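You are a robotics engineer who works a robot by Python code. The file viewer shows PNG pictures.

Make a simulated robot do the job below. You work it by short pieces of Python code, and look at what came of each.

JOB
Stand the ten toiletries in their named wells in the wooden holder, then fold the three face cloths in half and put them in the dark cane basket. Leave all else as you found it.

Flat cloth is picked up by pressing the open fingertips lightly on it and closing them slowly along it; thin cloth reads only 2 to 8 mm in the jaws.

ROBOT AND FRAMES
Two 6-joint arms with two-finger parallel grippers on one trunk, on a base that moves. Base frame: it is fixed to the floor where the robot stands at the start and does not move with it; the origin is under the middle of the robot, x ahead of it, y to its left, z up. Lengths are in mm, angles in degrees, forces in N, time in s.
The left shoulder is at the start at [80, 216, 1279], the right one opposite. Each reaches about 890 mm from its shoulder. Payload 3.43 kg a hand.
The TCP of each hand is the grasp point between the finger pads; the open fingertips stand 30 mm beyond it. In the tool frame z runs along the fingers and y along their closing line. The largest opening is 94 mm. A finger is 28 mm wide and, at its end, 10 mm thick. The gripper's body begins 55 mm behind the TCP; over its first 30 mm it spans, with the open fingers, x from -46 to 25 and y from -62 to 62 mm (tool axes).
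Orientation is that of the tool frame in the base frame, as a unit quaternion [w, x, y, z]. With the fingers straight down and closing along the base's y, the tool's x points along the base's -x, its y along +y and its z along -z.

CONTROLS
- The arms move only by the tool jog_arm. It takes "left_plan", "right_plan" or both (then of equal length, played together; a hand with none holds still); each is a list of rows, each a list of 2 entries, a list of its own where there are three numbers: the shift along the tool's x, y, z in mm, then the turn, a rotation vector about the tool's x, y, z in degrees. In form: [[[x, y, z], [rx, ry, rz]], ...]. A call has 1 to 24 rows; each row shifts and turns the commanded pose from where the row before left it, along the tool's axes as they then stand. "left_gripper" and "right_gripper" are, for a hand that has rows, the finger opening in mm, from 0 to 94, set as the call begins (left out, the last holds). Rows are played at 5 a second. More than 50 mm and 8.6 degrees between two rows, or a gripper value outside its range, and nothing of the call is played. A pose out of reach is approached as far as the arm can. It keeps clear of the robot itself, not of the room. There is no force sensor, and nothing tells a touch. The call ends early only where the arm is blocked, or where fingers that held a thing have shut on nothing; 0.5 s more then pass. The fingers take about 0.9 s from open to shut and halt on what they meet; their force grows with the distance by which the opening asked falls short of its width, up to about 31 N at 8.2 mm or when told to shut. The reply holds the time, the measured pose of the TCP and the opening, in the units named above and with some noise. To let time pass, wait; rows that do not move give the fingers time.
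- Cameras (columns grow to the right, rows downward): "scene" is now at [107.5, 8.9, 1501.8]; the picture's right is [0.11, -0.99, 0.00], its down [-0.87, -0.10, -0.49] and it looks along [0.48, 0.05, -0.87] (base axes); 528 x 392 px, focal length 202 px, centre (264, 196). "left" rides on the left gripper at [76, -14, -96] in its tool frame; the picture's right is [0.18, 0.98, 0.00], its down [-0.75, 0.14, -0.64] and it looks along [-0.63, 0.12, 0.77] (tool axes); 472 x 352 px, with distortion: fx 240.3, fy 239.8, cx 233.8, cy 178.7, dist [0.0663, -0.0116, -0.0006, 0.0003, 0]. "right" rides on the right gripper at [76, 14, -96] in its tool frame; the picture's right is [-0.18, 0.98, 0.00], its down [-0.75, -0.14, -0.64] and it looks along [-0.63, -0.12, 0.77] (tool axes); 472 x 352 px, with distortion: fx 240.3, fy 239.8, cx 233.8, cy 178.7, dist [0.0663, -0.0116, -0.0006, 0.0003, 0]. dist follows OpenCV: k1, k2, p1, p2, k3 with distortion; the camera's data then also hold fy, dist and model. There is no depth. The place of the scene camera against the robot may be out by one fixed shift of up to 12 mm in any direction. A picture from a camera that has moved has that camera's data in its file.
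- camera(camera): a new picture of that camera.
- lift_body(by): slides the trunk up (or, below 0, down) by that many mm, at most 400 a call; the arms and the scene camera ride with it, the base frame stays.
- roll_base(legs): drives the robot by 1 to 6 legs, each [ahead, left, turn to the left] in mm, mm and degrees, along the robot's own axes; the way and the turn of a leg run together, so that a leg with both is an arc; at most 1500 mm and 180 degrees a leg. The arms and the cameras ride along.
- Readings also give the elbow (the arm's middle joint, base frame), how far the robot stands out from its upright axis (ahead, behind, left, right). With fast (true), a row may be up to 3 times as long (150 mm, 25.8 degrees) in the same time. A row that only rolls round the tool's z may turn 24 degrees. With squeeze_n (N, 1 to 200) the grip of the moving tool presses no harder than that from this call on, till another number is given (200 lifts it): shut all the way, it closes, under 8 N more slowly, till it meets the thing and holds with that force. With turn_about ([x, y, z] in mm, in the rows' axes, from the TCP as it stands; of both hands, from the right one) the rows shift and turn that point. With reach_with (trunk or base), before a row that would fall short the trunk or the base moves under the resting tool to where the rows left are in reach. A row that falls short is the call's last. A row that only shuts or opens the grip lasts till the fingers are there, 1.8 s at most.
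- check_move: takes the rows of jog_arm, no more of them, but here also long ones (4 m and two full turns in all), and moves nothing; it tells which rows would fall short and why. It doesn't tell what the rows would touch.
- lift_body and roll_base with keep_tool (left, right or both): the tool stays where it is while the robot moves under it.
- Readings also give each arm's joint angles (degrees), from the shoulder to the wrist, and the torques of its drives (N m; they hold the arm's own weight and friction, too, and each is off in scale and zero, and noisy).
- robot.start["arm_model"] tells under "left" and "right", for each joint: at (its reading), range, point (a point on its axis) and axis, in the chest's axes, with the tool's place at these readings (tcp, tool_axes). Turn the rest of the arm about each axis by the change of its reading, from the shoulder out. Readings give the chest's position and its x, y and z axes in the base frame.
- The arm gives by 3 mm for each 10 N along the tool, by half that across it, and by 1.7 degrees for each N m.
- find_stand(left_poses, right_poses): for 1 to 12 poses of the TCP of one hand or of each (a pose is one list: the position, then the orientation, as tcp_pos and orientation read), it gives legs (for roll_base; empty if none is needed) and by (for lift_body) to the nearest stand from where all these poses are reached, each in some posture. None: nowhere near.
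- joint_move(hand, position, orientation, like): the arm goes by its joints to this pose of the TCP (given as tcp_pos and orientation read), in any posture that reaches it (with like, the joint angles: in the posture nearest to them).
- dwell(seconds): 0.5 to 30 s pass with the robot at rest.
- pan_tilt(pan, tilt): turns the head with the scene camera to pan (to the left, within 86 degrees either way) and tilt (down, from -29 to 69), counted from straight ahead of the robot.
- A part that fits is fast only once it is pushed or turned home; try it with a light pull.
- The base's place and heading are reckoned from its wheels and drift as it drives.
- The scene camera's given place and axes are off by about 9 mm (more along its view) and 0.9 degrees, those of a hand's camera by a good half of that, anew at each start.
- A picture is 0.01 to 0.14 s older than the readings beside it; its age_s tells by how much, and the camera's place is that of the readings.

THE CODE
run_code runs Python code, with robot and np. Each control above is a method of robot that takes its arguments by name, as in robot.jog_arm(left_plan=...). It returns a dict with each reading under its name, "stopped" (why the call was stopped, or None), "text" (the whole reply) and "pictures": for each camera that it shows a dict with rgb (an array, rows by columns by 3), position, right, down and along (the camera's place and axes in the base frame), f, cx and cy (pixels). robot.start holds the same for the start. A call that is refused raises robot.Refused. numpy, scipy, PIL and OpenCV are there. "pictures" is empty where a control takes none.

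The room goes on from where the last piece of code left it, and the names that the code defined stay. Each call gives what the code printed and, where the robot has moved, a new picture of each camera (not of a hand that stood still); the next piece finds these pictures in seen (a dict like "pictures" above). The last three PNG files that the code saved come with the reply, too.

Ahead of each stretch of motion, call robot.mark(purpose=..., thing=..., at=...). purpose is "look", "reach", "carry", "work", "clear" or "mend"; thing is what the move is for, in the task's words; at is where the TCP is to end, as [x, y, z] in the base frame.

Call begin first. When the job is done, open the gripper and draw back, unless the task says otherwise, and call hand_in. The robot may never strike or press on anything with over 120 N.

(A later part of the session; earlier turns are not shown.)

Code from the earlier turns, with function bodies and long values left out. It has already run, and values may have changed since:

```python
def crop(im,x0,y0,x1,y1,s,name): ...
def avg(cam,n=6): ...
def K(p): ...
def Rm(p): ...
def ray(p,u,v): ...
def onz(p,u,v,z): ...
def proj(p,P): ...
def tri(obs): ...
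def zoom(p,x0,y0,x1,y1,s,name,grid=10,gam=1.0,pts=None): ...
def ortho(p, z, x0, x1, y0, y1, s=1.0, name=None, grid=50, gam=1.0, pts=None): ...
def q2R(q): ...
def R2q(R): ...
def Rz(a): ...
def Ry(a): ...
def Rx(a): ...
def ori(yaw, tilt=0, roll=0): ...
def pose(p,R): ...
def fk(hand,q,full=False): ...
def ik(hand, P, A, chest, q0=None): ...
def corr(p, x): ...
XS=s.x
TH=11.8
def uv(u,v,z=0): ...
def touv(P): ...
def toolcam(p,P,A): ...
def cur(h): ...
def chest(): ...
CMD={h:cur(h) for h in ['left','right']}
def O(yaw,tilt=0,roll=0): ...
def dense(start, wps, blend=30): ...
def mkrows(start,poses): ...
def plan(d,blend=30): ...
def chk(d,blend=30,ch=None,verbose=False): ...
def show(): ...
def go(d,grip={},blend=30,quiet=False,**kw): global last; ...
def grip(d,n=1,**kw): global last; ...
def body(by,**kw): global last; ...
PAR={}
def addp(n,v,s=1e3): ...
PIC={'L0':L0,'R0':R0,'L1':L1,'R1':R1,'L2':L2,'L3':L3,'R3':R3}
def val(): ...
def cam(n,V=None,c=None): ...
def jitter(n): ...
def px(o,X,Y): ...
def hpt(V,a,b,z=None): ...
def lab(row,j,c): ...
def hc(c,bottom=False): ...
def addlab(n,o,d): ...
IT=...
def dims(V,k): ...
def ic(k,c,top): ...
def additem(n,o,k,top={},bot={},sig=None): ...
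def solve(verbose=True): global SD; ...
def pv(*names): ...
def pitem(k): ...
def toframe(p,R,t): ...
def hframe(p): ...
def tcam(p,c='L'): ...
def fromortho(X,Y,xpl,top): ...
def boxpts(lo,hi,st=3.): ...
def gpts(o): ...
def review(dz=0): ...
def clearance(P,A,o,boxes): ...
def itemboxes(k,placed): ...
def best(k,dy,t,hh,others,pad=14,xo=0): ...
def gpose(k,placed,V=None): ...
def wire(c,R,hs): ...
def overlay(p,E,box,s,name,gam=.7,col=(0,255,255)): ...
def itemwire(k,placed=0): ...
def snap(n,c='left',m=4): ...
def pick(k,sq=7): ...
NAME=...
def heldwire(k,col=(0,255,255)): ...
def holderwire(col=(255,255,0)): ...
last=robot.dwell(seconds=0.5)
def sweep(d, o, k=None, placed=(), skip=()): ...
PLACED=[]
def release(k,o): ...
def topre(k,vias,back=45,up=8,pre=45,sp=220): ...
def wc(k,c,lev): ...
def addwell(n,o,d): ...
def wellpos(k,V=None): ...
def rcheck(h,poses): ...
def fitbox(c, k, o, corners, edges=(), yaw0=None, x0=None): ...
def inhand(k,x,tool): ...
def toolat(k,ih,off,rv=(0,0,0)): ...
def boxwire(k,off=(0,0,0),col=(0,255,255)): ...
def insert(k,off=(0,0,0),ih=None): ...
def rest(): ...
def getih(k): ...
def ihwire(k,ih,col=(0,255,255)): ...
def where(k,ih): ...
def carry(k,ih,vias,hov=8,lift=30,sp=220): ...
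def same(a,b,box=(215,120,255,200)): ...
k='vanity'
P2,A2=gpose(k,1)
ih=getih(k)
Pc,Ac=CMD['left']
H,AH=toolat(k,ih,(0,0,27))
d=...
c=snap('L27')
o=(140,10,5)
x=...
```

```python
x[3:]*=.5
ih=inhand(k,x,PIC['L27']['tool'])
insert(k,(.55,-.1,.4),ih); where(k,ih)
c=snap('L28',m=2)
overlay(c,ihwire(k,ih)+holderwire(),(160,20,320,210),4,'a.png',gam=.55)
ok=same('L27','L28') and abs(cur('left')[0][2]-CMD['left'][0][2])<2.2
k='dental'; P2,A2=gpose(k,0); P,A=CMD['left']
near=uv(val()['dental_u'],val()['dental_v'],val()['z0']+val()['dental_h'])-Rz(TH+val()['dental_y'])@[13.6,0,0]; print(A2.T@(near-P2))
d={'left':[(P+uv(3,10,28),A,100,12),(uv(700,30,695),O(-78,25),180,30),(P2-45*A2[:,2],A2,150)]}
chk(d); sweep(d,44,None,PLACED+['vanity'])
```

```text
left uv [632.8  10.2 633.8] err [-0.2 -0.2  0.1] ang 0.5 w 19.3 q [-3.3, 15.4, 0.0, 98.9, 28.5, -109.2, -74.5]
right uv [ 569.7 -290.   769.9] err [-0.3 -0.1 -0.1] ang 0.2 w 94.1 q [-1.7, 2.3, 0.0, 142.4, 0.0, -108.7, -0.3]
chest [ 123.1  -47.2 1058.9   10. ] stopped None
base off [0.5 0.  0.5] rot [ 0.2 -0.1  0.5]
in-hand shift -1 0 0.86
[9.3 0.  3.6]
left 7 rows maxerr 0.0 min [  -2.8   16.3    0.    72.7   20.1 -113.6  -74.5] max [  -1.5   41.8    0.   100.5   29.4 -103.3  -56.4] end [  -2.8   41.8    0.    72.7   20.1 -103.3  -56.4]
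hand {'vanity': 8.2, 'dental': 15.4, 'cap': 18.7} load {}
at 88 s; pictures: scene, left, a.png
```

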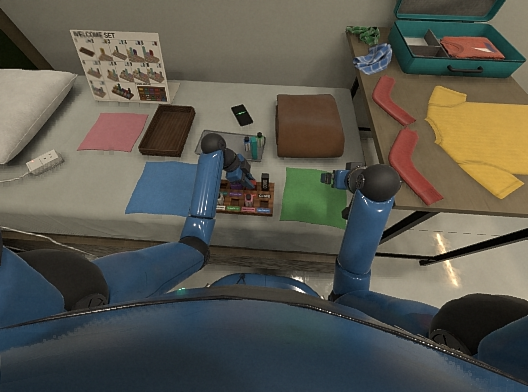

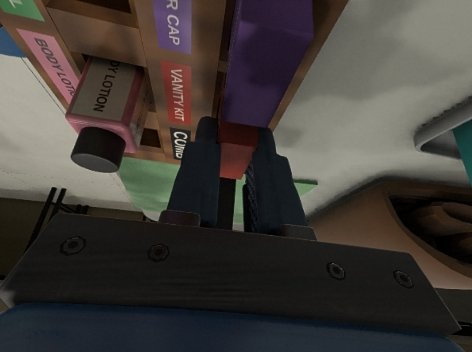

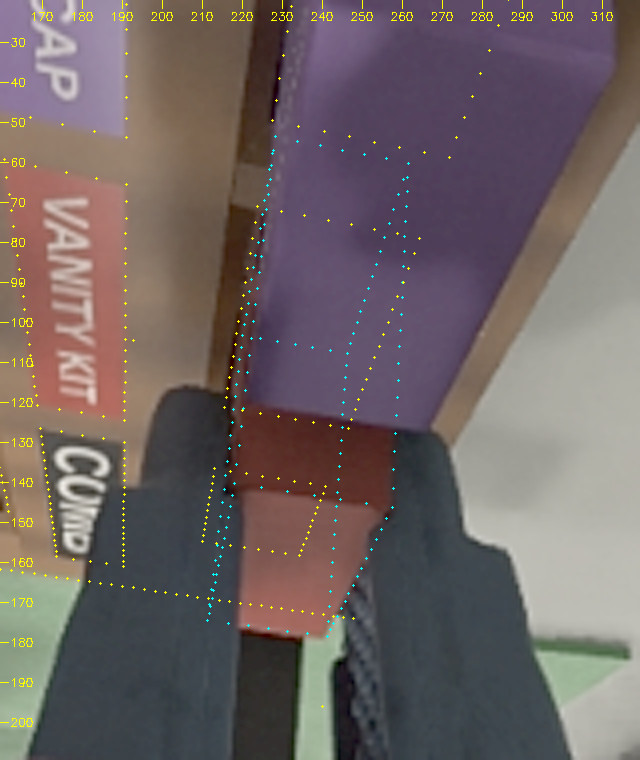

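```python
release('vanity',44)
robot.mark(purpose='reach',thing=NAME[k],at=[float(v) for v in P2])
go(d)
c=snap('L29')
overlay(c,itemwire('dental')+itemwire('mouth')+itemwire('gel'),(150,0,400,200),4.5,'b.png',gam=.6)
```

```text
{'left': 44.5} None
left uv [798.8  25.4 722. ] err [0.4 0.5 0.5] ang 0.2 w 44.5 q [-2.7, 41.7, 0.0, 72.9, 20.2, -103.3, -56.3]
right uv [ 569.9 -290.1  769.7] err [-0.1 -0.1 -0.3] ang 0.2 w 94.1 q [-1.7, 2.2, 0.0, 142.4, 0.0, -108.6, -0.3]
chest [ 123.4  -47.2 1058.9   10. ] stopped None
at 90 s; pictures: scene, left, b.png
```

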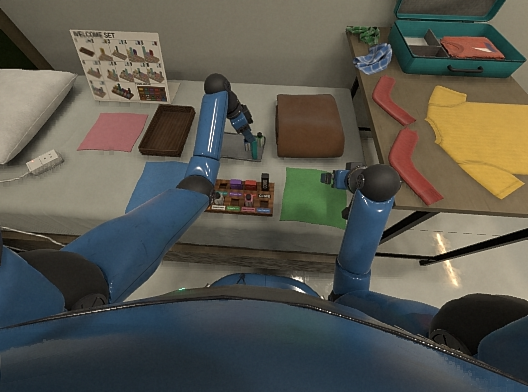

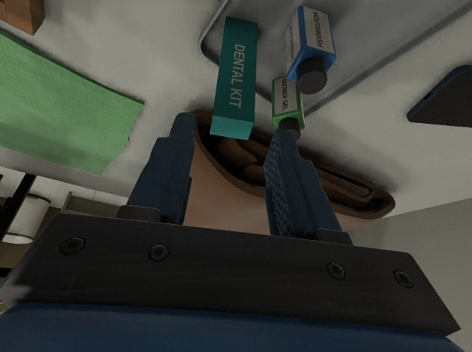

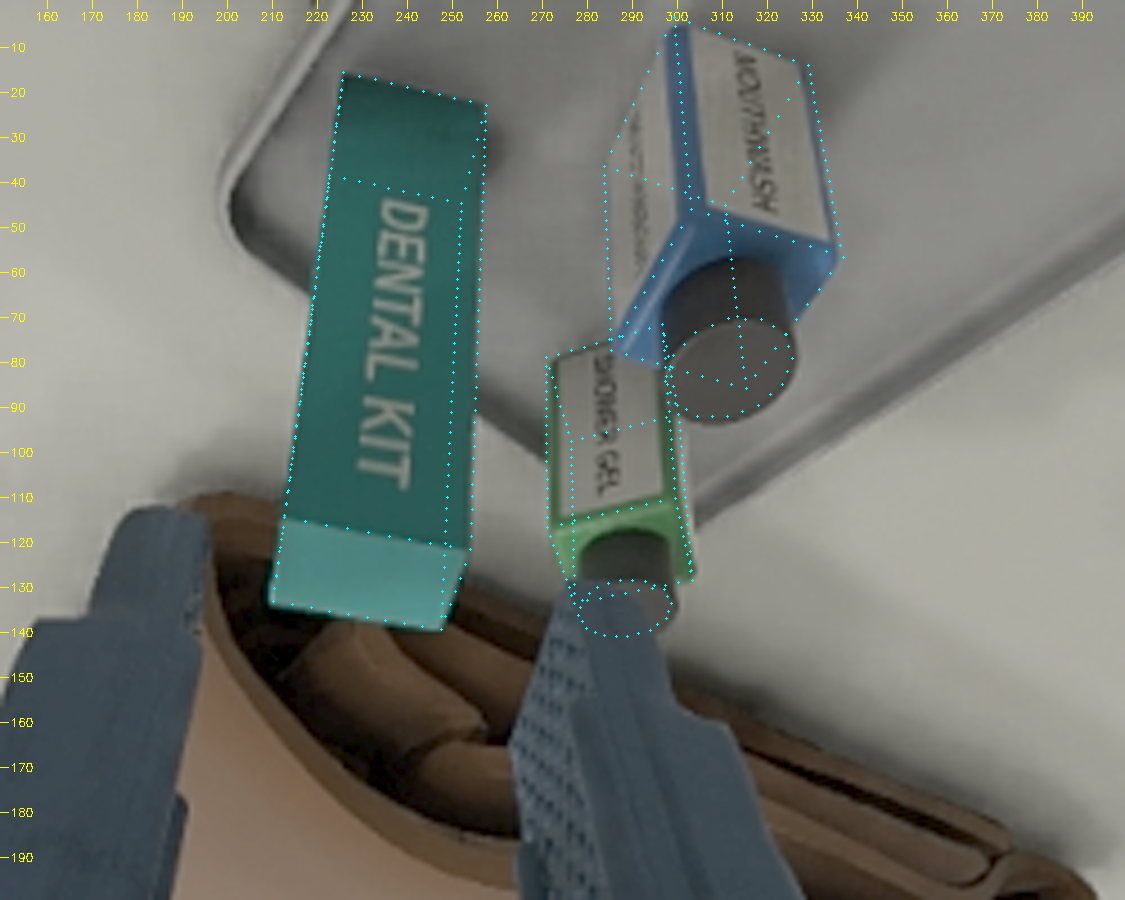

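```python
P,A=gpose(k,0);P2,A2=gpose(k,1)
pick(k,7); ih=getih(k); print(ih[0])
d=carry(k,ih,[(P+uv(-55,55,34),.5),(P2+uv(55,-4,33),.95)],lift=26)
chk(d); sweep(d,28,k,PLACED)
if 25.5<last['left_gripper_width']<29:
    robot.mark(purpose='carry',thing=NAME[k],at=[float(v) for v in P2])
    go(d); where(k,ih)
    c=snap('L30')
    overlay(c,ihwire(k,ih)+holderwire(),(160,0,320,210),5,'a.png',gam=.55)
    zoom(c,180,10,300,200,5.5,'b.png',gam=.55)
```

```text
{'left': 27.4} None
[ -6.8  -0.  116.2]
left 13 rows maxerr 0.0 min [  -4.3    9.4    0.    67.2   -1.6 -111.3  -57. ] max [ -1.9  41.7   0.  124.   19.4 -97.6   2.7] end [  -2.4    9.4    0.   124.    -1.6 -111.3    2.7]
hand {'mouth': 25.9, 'gel': 45.0, 'soap': 55.1} load {'cap': 22.1, 'soap': 22.2, 'mouth': 25.8}
left uv [625.2 116.3 709.9] err [-0.9  0.3  0.4] ang 0.2 w 27.4 q [-2.3, 9.3, 0.0, 124.3, -1.6, -111.3, 2.6]
right uv [ 569.7 -290.   769.9] err [-0.3 -0.1 -0.1] ang 0.2 w 94.1 q [-1.7, 2.3, 0.0, 142.4, 0.0, -108.7, -0.3]
chest [ 123.1  -47.2 1058.9   10. ] stopped None
base off [-0.5  0.3 28. ] rot [-0.  -0.1 -0. ]
at 96 s; pictures: scene, left, a.png, b.png
```

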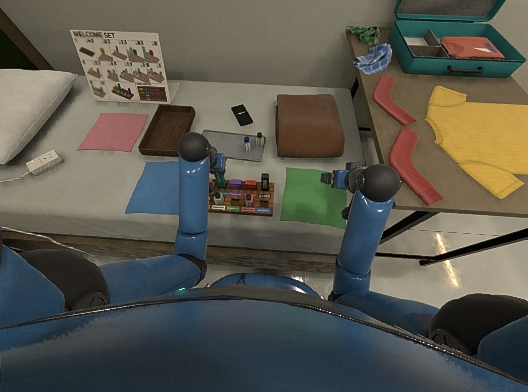

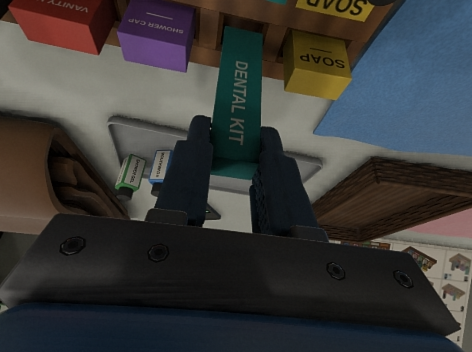

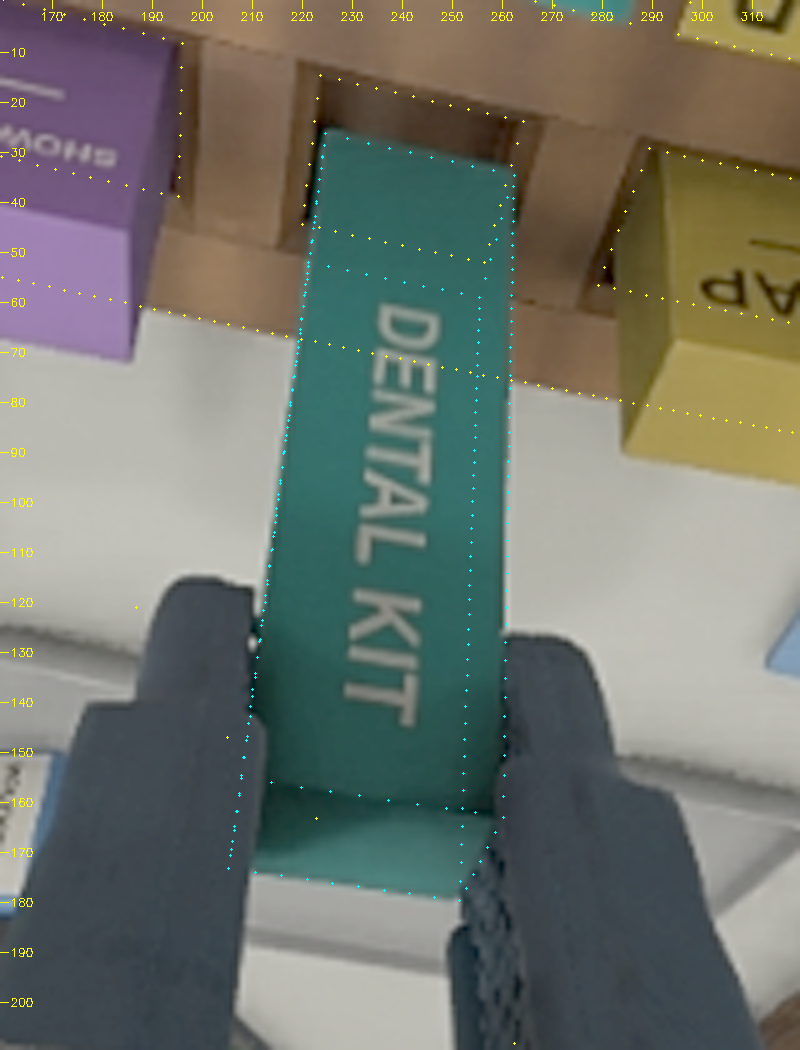

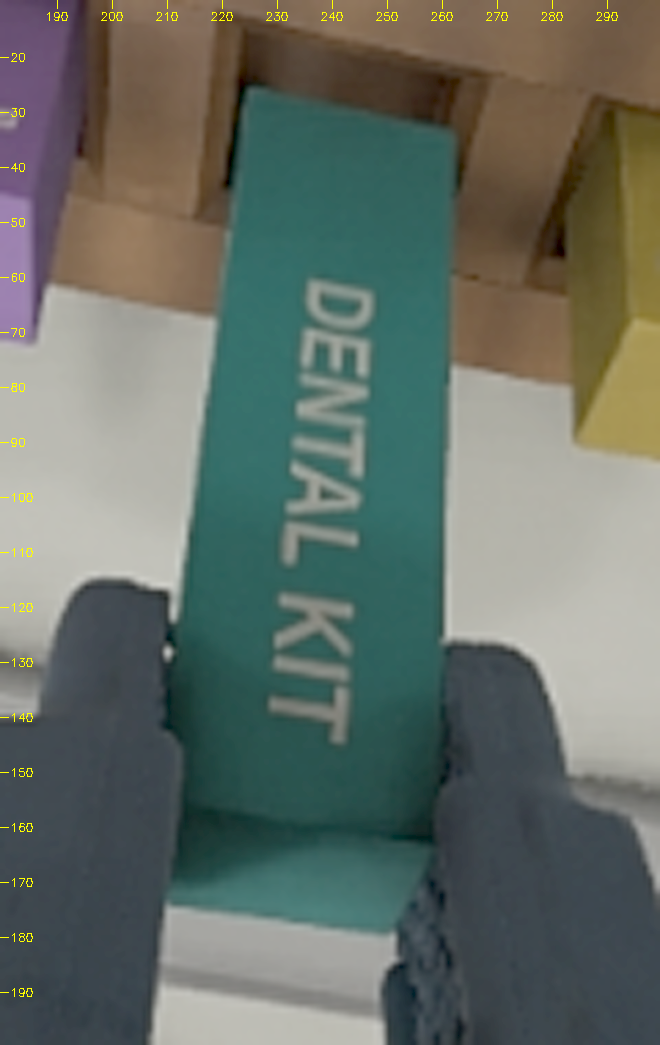

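```python
insert(k,(.5,-.3,.3),ih); where(k,ih)
c=snap('L31',m=2)
overlay(c,ihwire(k,ih)+holderwire(),(160,20,320,210),4,'a.png',gam=.55)
ok=same('L30','L31') and abs(cur('left')[0][2]-CMD['left'][0][2])<2.2
k='mouth'; P2,A2=gpose(k,0)
d=topre(k,[(uv(700,85,722),.4)],back=22,up=18)
chk(d); sweep(d,40,None,PLACED+['dental'])
print(clearance(P2,A2,40,[b for m in IT if m!=k for b in itemboxes(m,m in PLACED+['dental'])]))
if ok:
    release('dental',40)
    robot.mark(purpose='reach',thing=NAME[k],at=[float(v) for v in P2])
    go(d)
    c=snap('L32')
    overlay(c,itemwire('mouth')+itemwire('gel'),(80,0,320,200),4.5,'b.png',gam=.6)
```

```text
left uv [626.4 116.1 682.6] err [-0.2  0.5  0.3] ang 0.2 w 27.4 q [-2.3, 6.9, 0.0, 121.6, -1.5, -106.3, 2.8]
right uv [ 569.8 -290.   769.8] err [-0.2  0.  -0.2] ang 0.2 w 94.1 q [-1.7, 2.3, 0.0, 142.4, 0.0, -108.6, -0.3]
chest [ 123.3  -47.1 1058.9   10. ] stopped None
base off [0.2 0.2 0.6] rot [ 0.   0.1 -0.1]
in-hand shift 0 0 0.98
left 9 rows maxerr 0.0 min [ -12.4    7.8    0.    71.   -13.1 -112.8    2.9] max [ -2.5  36.4   0.  124.7  -1.6 -84.9  29.5] end [-12.4  36.4   0.   71.  -13.1 -84.9  29.5]
hand {'dental': 5.9, 'mouth': 14.8, 'gel': 26.9} load {}
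{'gel': 11.5, 'comb': 70.4}
{'left': 40.3} None
left uv [825.5  30.4 665.5] err [ 0.2 -0.2  0.8] ang 0.4 w 40.3 q [-12.6, 36.4, 0.0, 71.2, -13.5, -84.9, 29.5]
right uv [ 569.9 -290.1  769.8] err [-0.1 -0.1 -0.2] ang 0.2 w 94.1 q [-1.7, 2.2, 0.0, 142.4, 0.0, -108.6, -0.3]
chest [ 123.3  -47.2 1058.9   10. ] stopped None
at 101 s; pictures: scene, left, a.png, b.png
```

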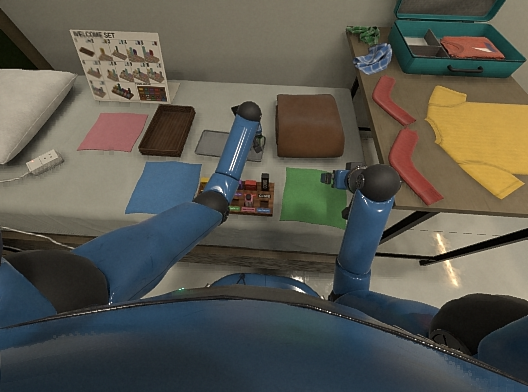

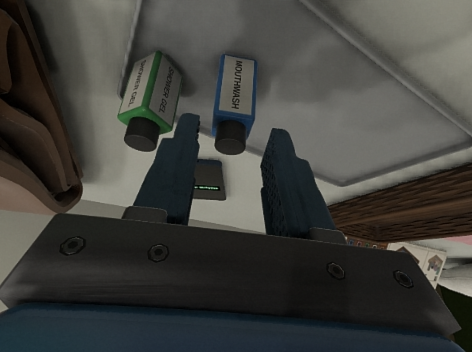

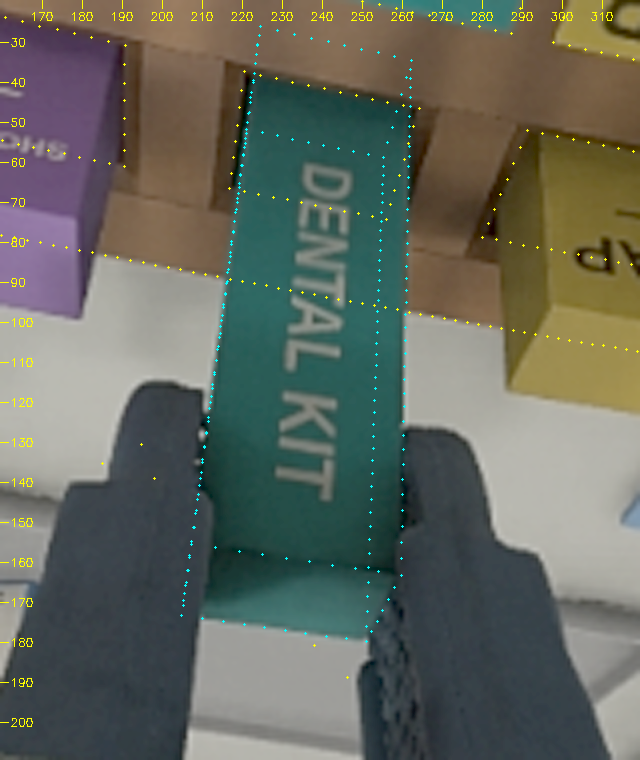

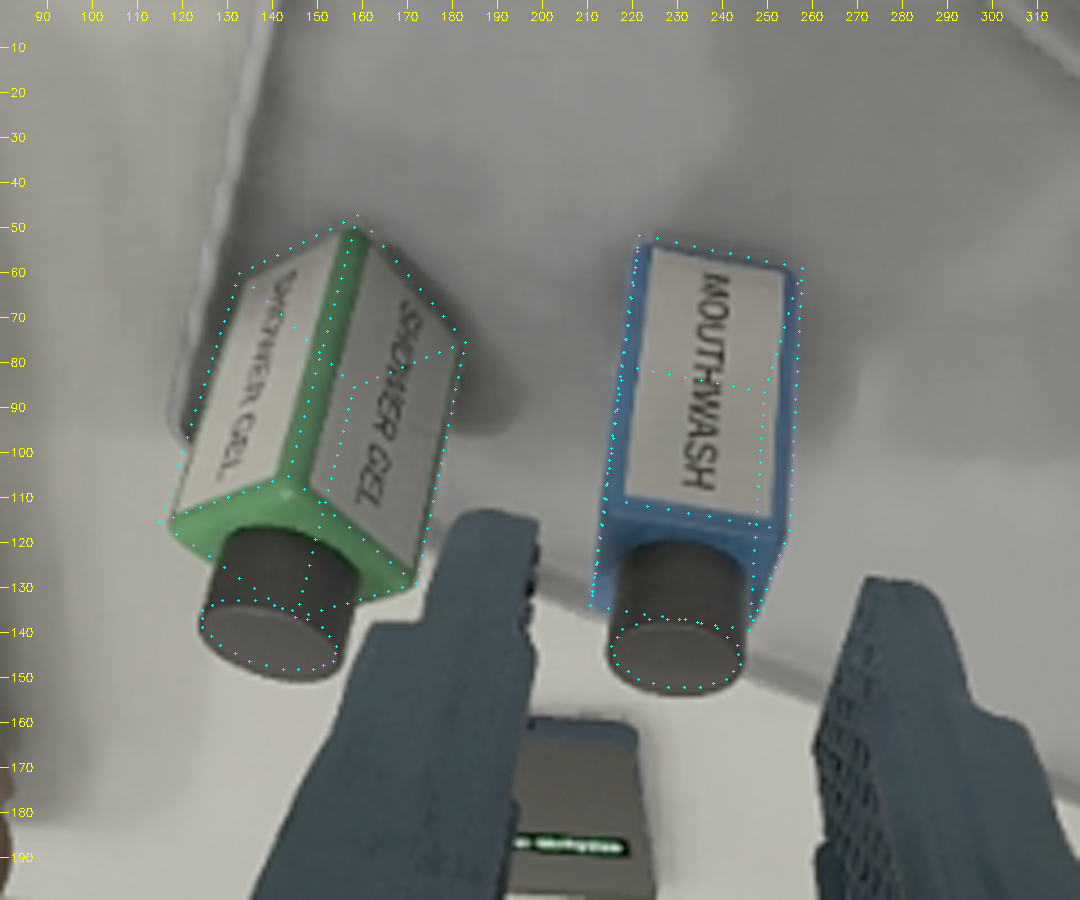

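```python
PAR['mouth_u'][0]+=.4
P,A=gpose(k,0);P2,A2=gpose(k,1)
pick(k,8); ih=getih(k); print(ih[0])
d=carry(k,ih,[(P+uv(-70,-22,100),.3),(P2+uv(115,10,130),.9),(P2+uv(12,0,128),1)],lift=35)
d['left'][-2]=d['left'][-2][:3]+(30,); d['left'][-1]=d['left'][-1][:2]+(150,)
chk(d); sweep(d,27,k,PLACED)
```

```text
{'left': 27.7} None
[-7.  -0.1 60. ]
left 13 rows maxerr 5.6 min [ -34.4    1.3    0.    61.   -16.2 -115.    20. ] max [-11.4  39.1   0.  127.5 -12.1 -77.4  30.2] end [ -34.4    1.3    0.   121.3  -15.4 -100.5   29.9]
hand {'gel': 17.9, 'lotion': 20.3, 'comb': 34.6} load {'comb': 19.9, 'gel': 28.1, 'lotion': 30.1}
at 103 s; pictures: scene, left
```

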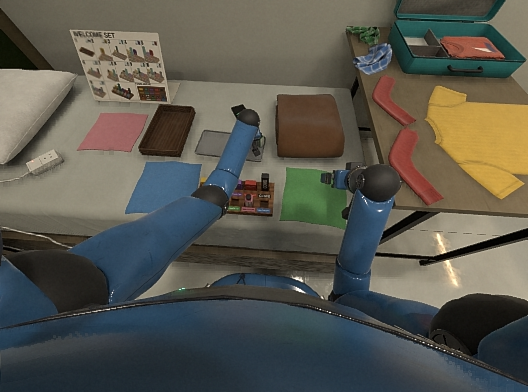

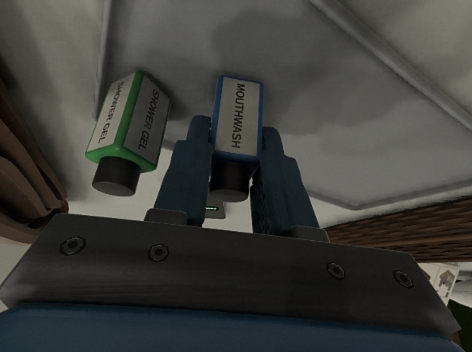

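```python
w=d['left']
w[2]=(w[2][0],O(1,30))+w[2][2:]; w[3]=(w[3][0]+uv(-4,0,0),O(-.5,30))+w[3][2:]
chk(d); sweep(d,27,k,PLACED)
robot.mark(purpose='carry',thing=NAME[k],at=[float(v) for v in P2])
go(d); where(k,ih)
c=snap('L33')
overlay(c,ihwire(k,ih)+holderwire(),(160,20,320,210),5.5,'a.png',gam=.55)
```

```text
left 13 rows maxerr 0.0 min [ -34.6    1.3    0.    61.   -17.9 -113.3   20.1] max [-11.4  39.1   0.  129.1 -12.2 -77.5  30.2] end [ -34.4    1.3    0.   121.3  -15.4 -100.5   29.9]
hand {'gel': 17.9, 'lotion': 20.3, 'comb': 36.0} load {'comb': 20.0, 'gel': 28.1, 'lotion': 30.2}
left uv [556.8 -54.8 652.6] err [ 0.5  0.1 -0.7] ang 0.3 w 27.7 q [-34.4, 1.4, 0.0, 121.1, -15.5, -100.7, 30.0]
right uv [ 569.8 -290.1  769.8] err [-0.2 -0.1 -0.2] ang 0.2 w 94.1 q [-1.7, 2.2, 0.0, 142.4, 0.0, -108.6, -0.3]
chest [ 123.2  -47.2 1058.9   10. ] stopped None
base off [ 0.3  0.2 26.8] rot [0.1 0.1 0.2]
at 106 s; pictures: scene, left, a.png
```

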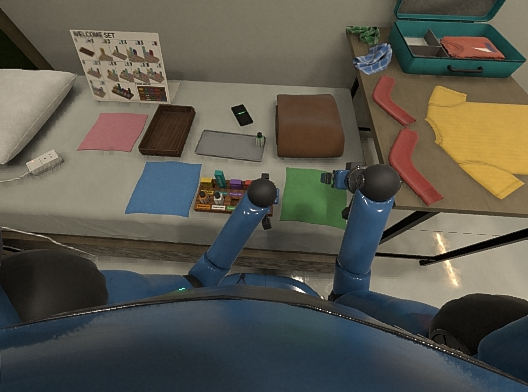

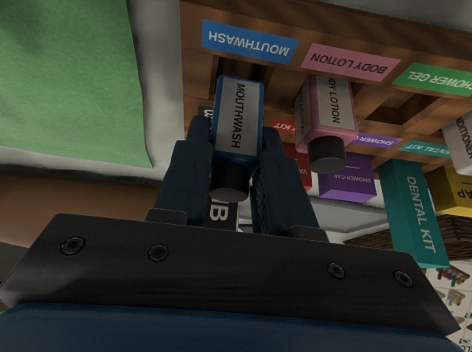

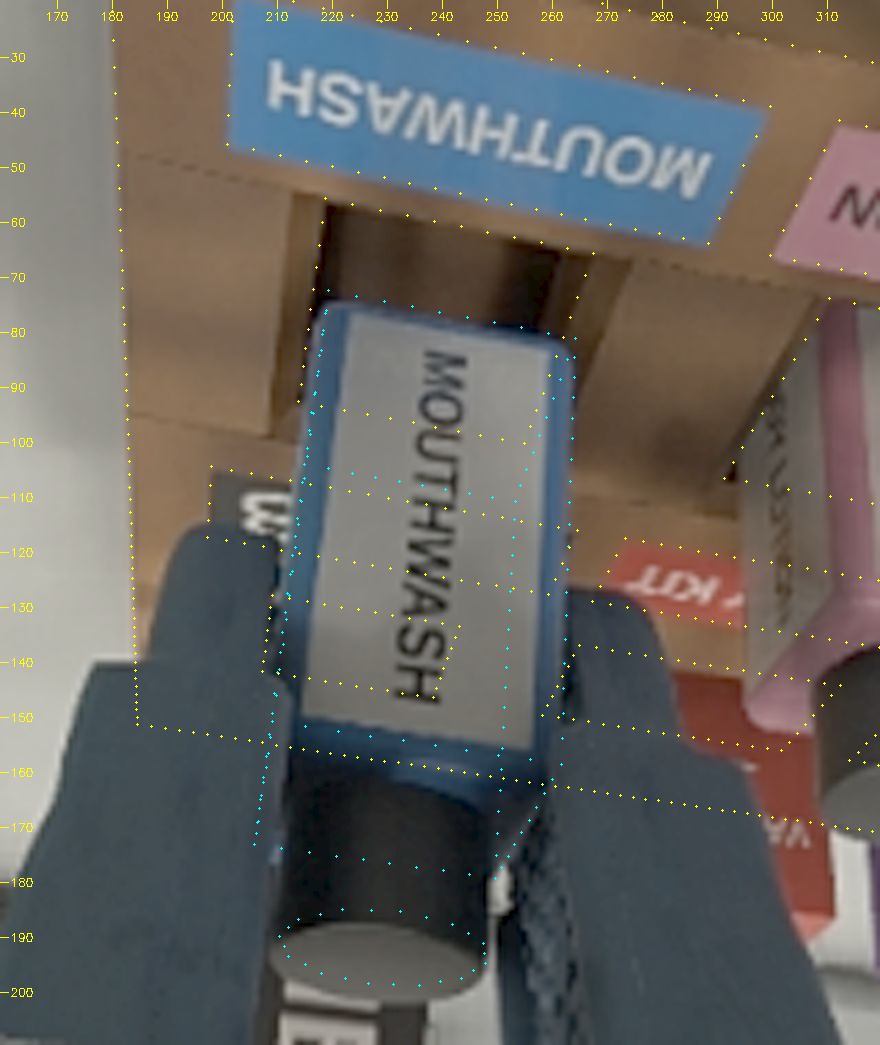

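```python
insert(k,(-.2,-.1,-.2),ih); where(k,ih)
c=snap('L34',m=2)
overlay(c,ihwire(k,ih)+holderwire(),(160,20,320,210),4,'a.png',gam=.55)
ok=same('L33','L34') and abs(cur('left')[0][2]-CMD['left'][0][2])<2.2
k='gel'; PAR['gel_u'][0]+=.8; P2,A2=gpose(k,0); P,A=CMD['left']
d={'left':[(P-22*A[:,2]+[0,0,18],A,130,20),(uv(566,-50,726),O(-2,28),200,35),(uv(740,-15,722),O(-26,28),230,50),(P2-45*A2[:,2],A2,170)]}
chk(d); sweep(d,40,None,PLACED+['mouth'])
if ok:
    release('mouth',40)
    robot.mark(purpose='reach',thing=NAME[k],at=[float(v) for v in P2])
    go(d)
    c=snap('L35')
    overlay(c,itemwire('gel'),(140,0,320,200),4.5,'b.png',gam=.6)
```

```text
left uv [555.8 -54.5 625.9] err [-0.4  0.3  0.3] ang 0.3 w 27.7 q [-34.5, -0.5, 0.0, 118.0, -15.3, -95.8, 31.4]
right uv [ 569.7 -290.   769.9] err [-0.3 -0.1 -0.1] ang 0.2 w 94.1 q [-1.7, 2.2, 0.0, 142.4, 0.0, -108.6, -0.3]
chest [ 123.1  -47.2 1058.9   10. ] stopped None
base off [-0.6  0.4  0.1] rot [0.1 0.1 0.2]
in-hand shift 0 0 0.98
left 12 rows maxerr 0.0 min [ -35.1   -0.1    0.    59.9  -15.8 -109.2  -27.8] max [ -6.4  42.1   0.  126.8  12.9 -77.1  30.9] end [ -6.4  42.1   0.   59.9  12.9 -77.1 -27.8]
hand {'mouth': 6.5, 'lotion': 10.0, 'gel': 14.9} load {}
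{'left': 39.8} None
left uv [858.2   2.4 664.6] err [0.1 1.  0.9] ang 0.4 w 39.8 q [-6.4, 42.1, 0.0, 60.1, 12.7, -77.5, -27.5]
right uv [ 570.  -290.1  769.7] err [ 0.  -0.1 -0.3] ang 0.2 w 94.1 q [-1.7, 2.2, 0.0, 142.4, 0.0, -108.6, -0.3]
chest [ 123.5  -47.2 1058.9   10. ] stopped None
at 111 s; pictures: scene, left, a.png, b.png
```

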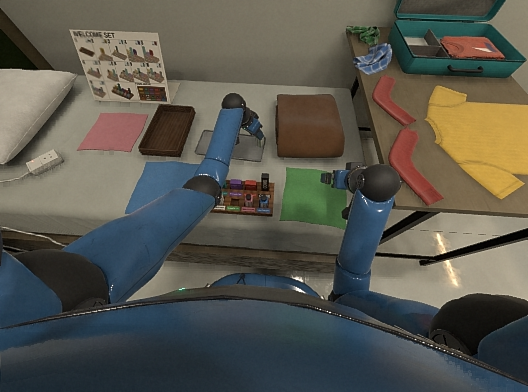

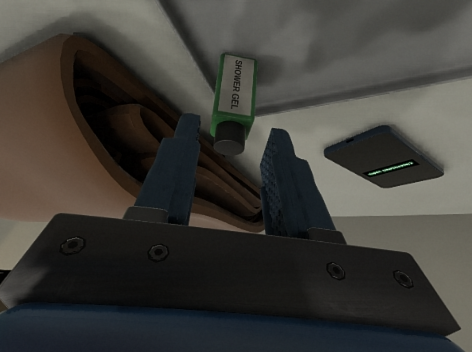

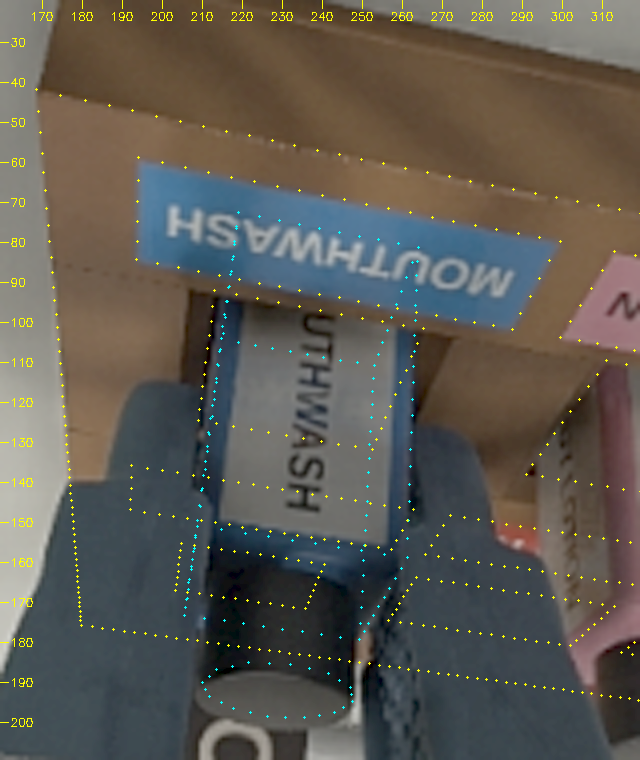

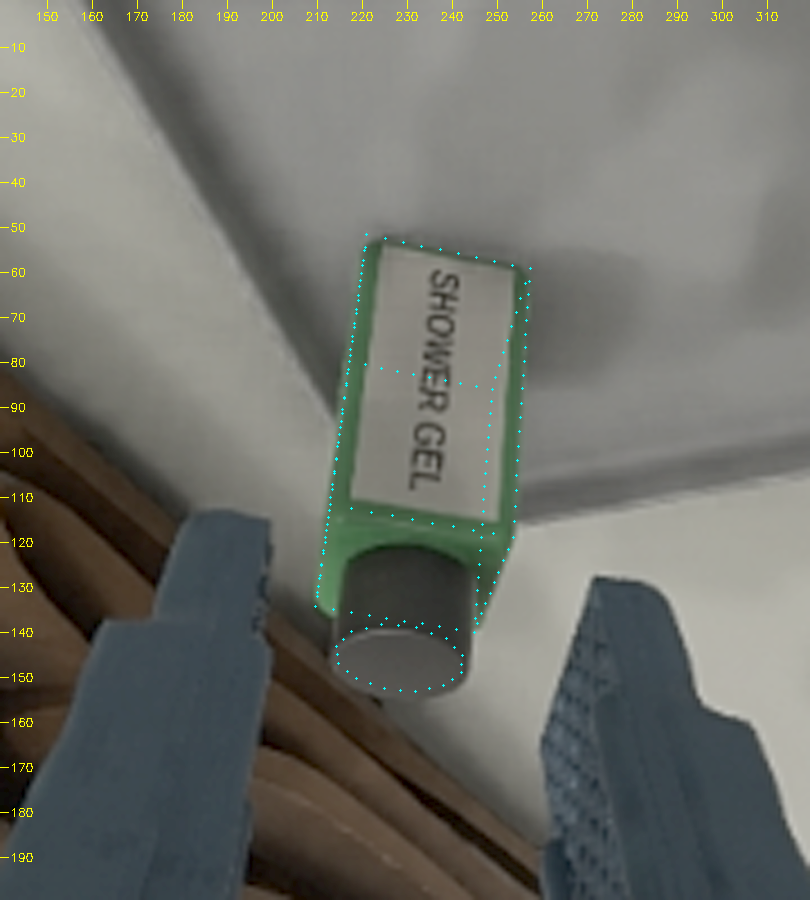

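```python
P,A=gpose(k,0);P2,A2=gpose(k,1)
pick(k,8); ih=getih(k); print(ih[0])
d=carry(k,ih,[(P+uv(-70,28,62),.35),(P2+uv(120,-6,76),.92),(P2+uv(16,0,73),1)])
d['left'][-2]=d['left'][-2][:3]+(22,)
chk(d); sweep(d,27,k,PLACED)
if 26<last['left_gripper_width']<29:
    robot.mark(purpose='carry',thing=NAME[k],at=[float(v) for v in P2])
    go(d); where(k,ih)
    c=snap('L36')
    overlay(c,ihwire(k,ih)+holderwire(),(160,20,320,210),5.5,'a.png',gam=.55)
```

```text
{'left': 27.7} None
[-8.3 -0.  60.3]
left 12 rows maxerr 0.0 min [ -15.5   -7.7    0.    46.6   -7.8 -104.2  -29. ] max [ -7.3  46.4   0.  132.1  13.2 -68.2  14.1] end [-15.5  -7.7   0.  130.3  -7.8 -95.8  14.1]
hand {'cond': 20.3, 'lotion': 20.4, 'dental': 21.6} load {'cap': 17.7, 'vanity': 26.7, 'cond': 30.2}
left uv [556.   59.6 653.2] err [-0.   0.1 -0.4] ang 0.1 w 27.7 q [-15.5, -7.7, 0.0, 130.3, -7.9, -95.9, 14.0]
right uv [ 569.9 -290.   769.8] err [-0.1  0.  -0.2] ang 0.2 w 94.1 q [-1.7, 2.2, 0.0, 142.4, 0.0, -108.6, -0.3]
chest [ 123.4  -47.2 1058.9   10. ] stopped None
base off [-0.1  0.2 27.1] rot [ 0.1  0.1 -0. ]
at 116 s; pictures: scene, left, a.png
```

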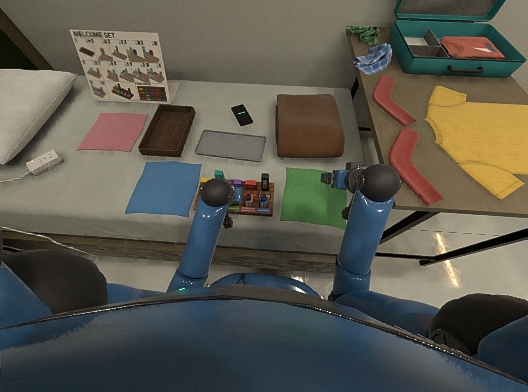

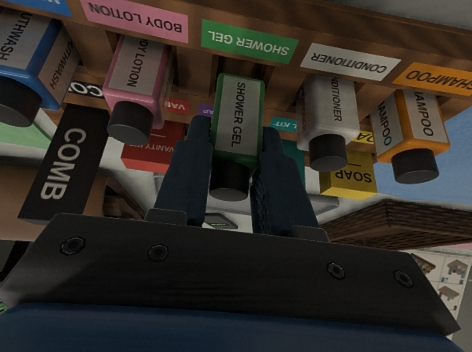

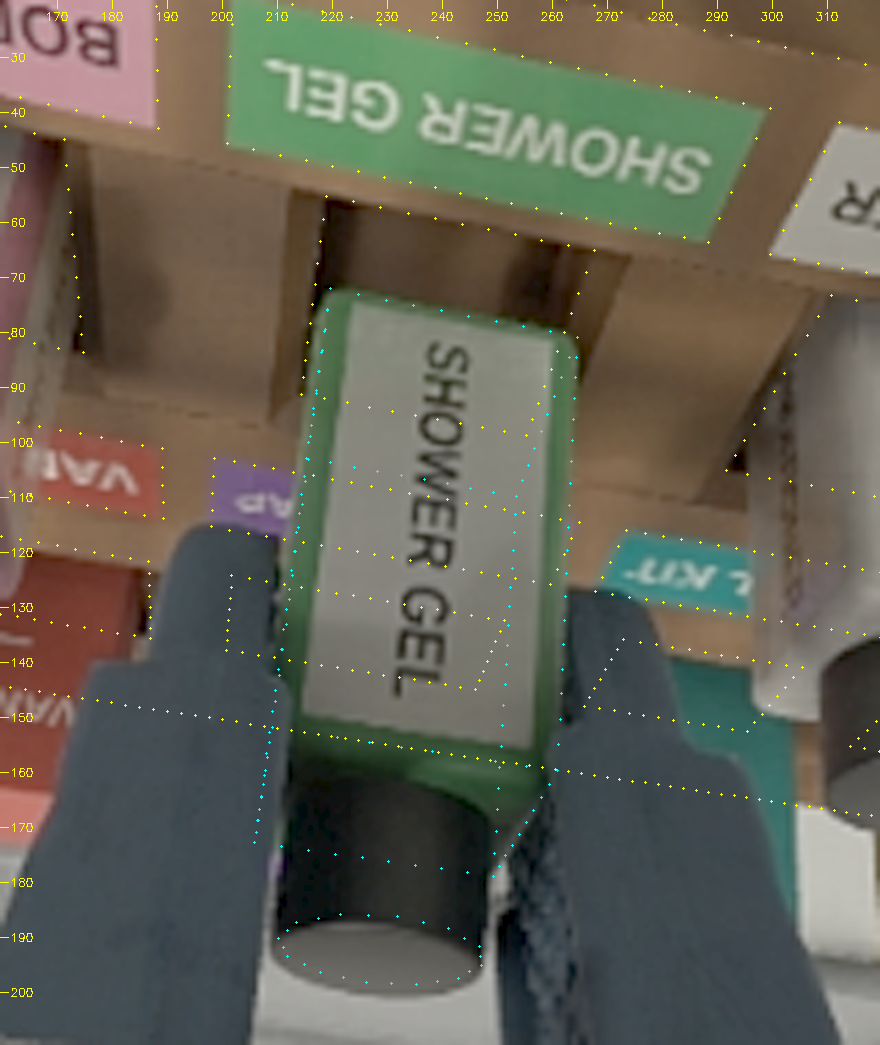

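```python
insert(k,(.5,-.1,0),ih); where(k,ih)
c=snap('L37',m=2)
ok=same('L36','L37') and abs(cur('left')[0][2]-CMD['left'][0][2])<2.2
print(ok)
if ok: release('gel',40)
S4=avg('scene',8)
# scene camera correction from holder labels
def uvcam(p): return toframe(p,Rz(TH),np.zeros(3))
ortho(uvcam(corr(S4,XS)),562,380,1180,-500,950,.85,'a.png',50,.8)
ortho(uvcam(cam('L1')),563,400,850,150,600,2.2,'b.png',25,.8)
ortho(uvcam(cam('R1')),563,400,850,-500,-50,2.2,'c.png',25,.8)
```

```text
left uv [556.2  59.5 626.2] err [-0.3  0.1  0.1] ang 0.1 w 27.7 q [-15.5, -9.5, 0.0, 126.8, -7.9, -90.6, 14.8]
right uv [ 569.8 -290.1  769.8] err [-0.2 -0.1 -0.2] ang 0.2 w 94.1 q [-1.7, 2.3, 0.0, 142.4, 0.0, -108.6, -0.3]
chest [ 123.2  -47.2 1058.9   10. ] stopped None
base off [0.1 0.2 0.1] rot [ 0.1  0.1 -0. ]
in-hand shift 0 0 0.96
True
{'left': 39.8} None
at 119 s; pictures: scene, left, a.png, b.png, c.png
```

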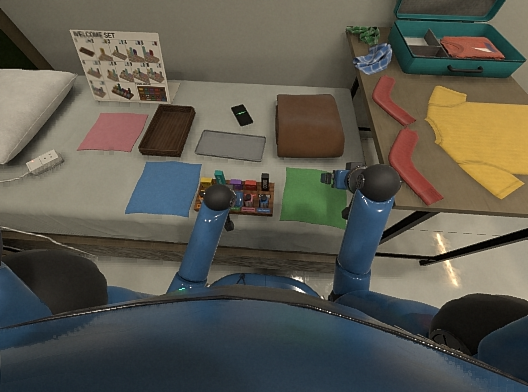

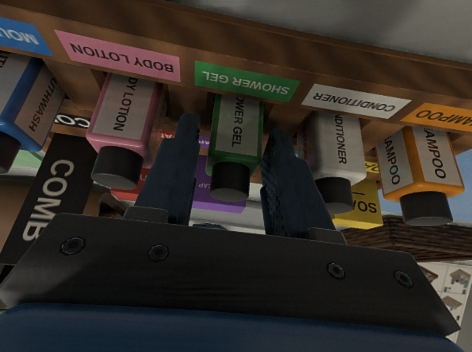

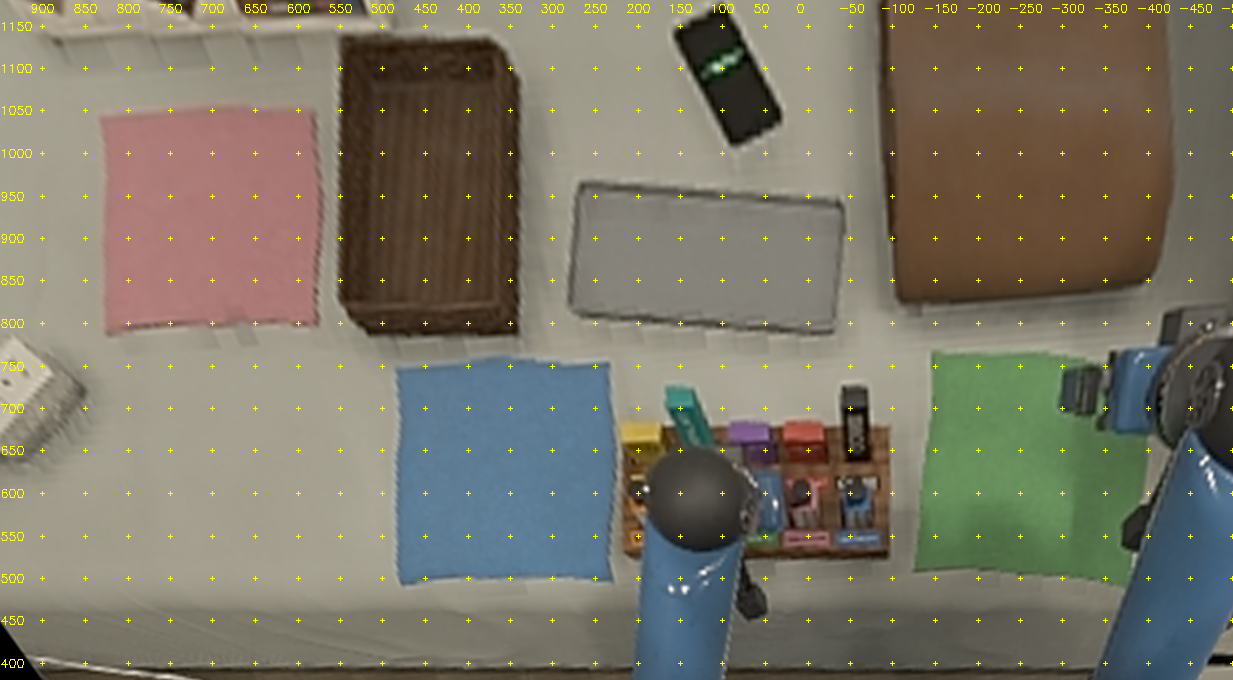

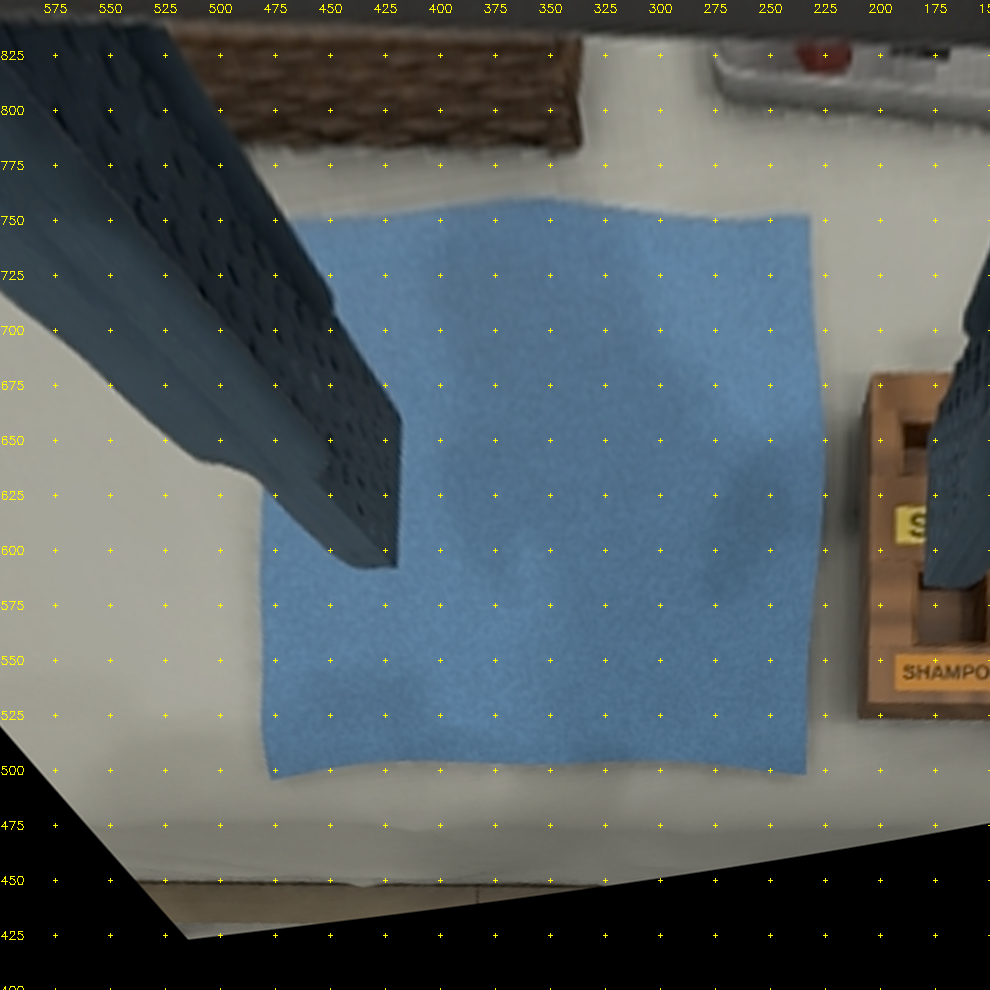

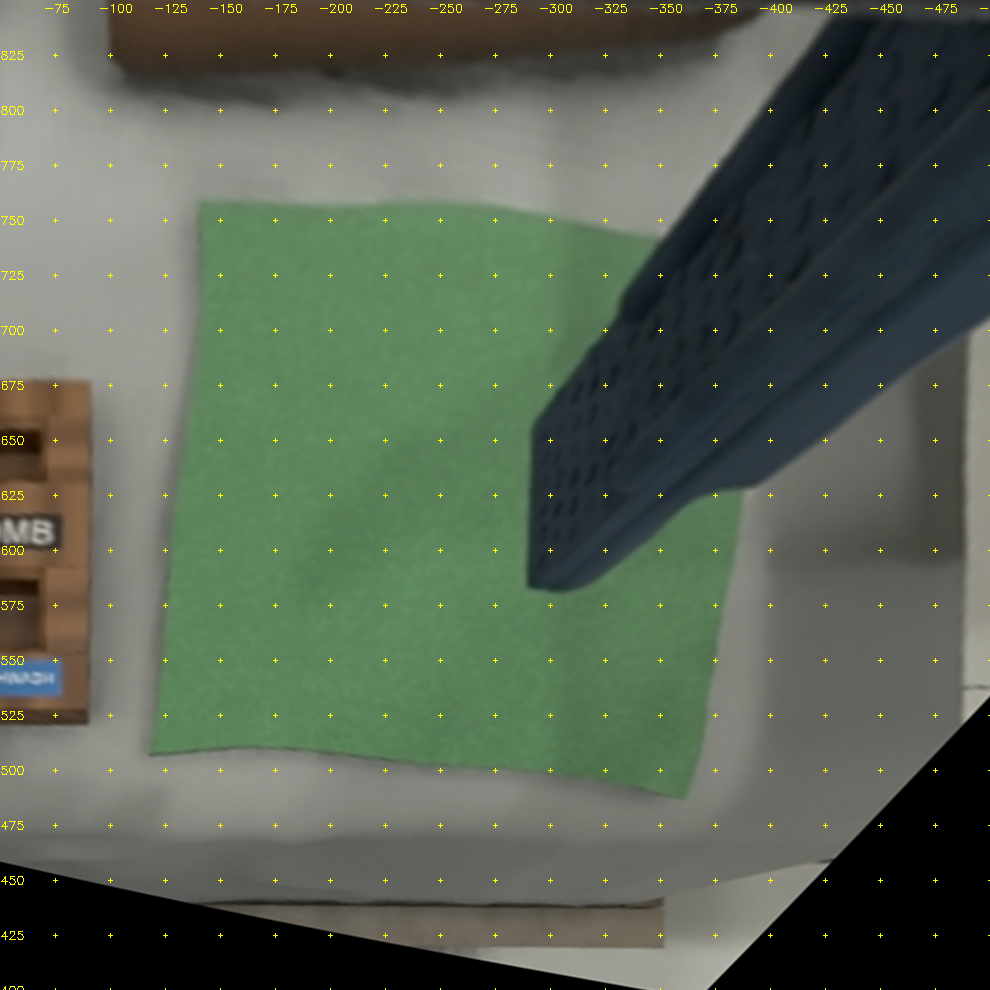

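```python
R4=avg('right',4); PIC['R4']=R4
ortho(uvcam(cam('R4')),563,600,850,-450,-100,3,'a.png',25,.8)
ortho(uvcam(cam('L7')),563,560,800,-330,-90,4,'b.png',20,.7)
zoom(PIC['L2'],280,0,472,150,6,'c.png',gam=.55)
```

```text
at 119 s; pictures: a.png, b.png, c.png
```

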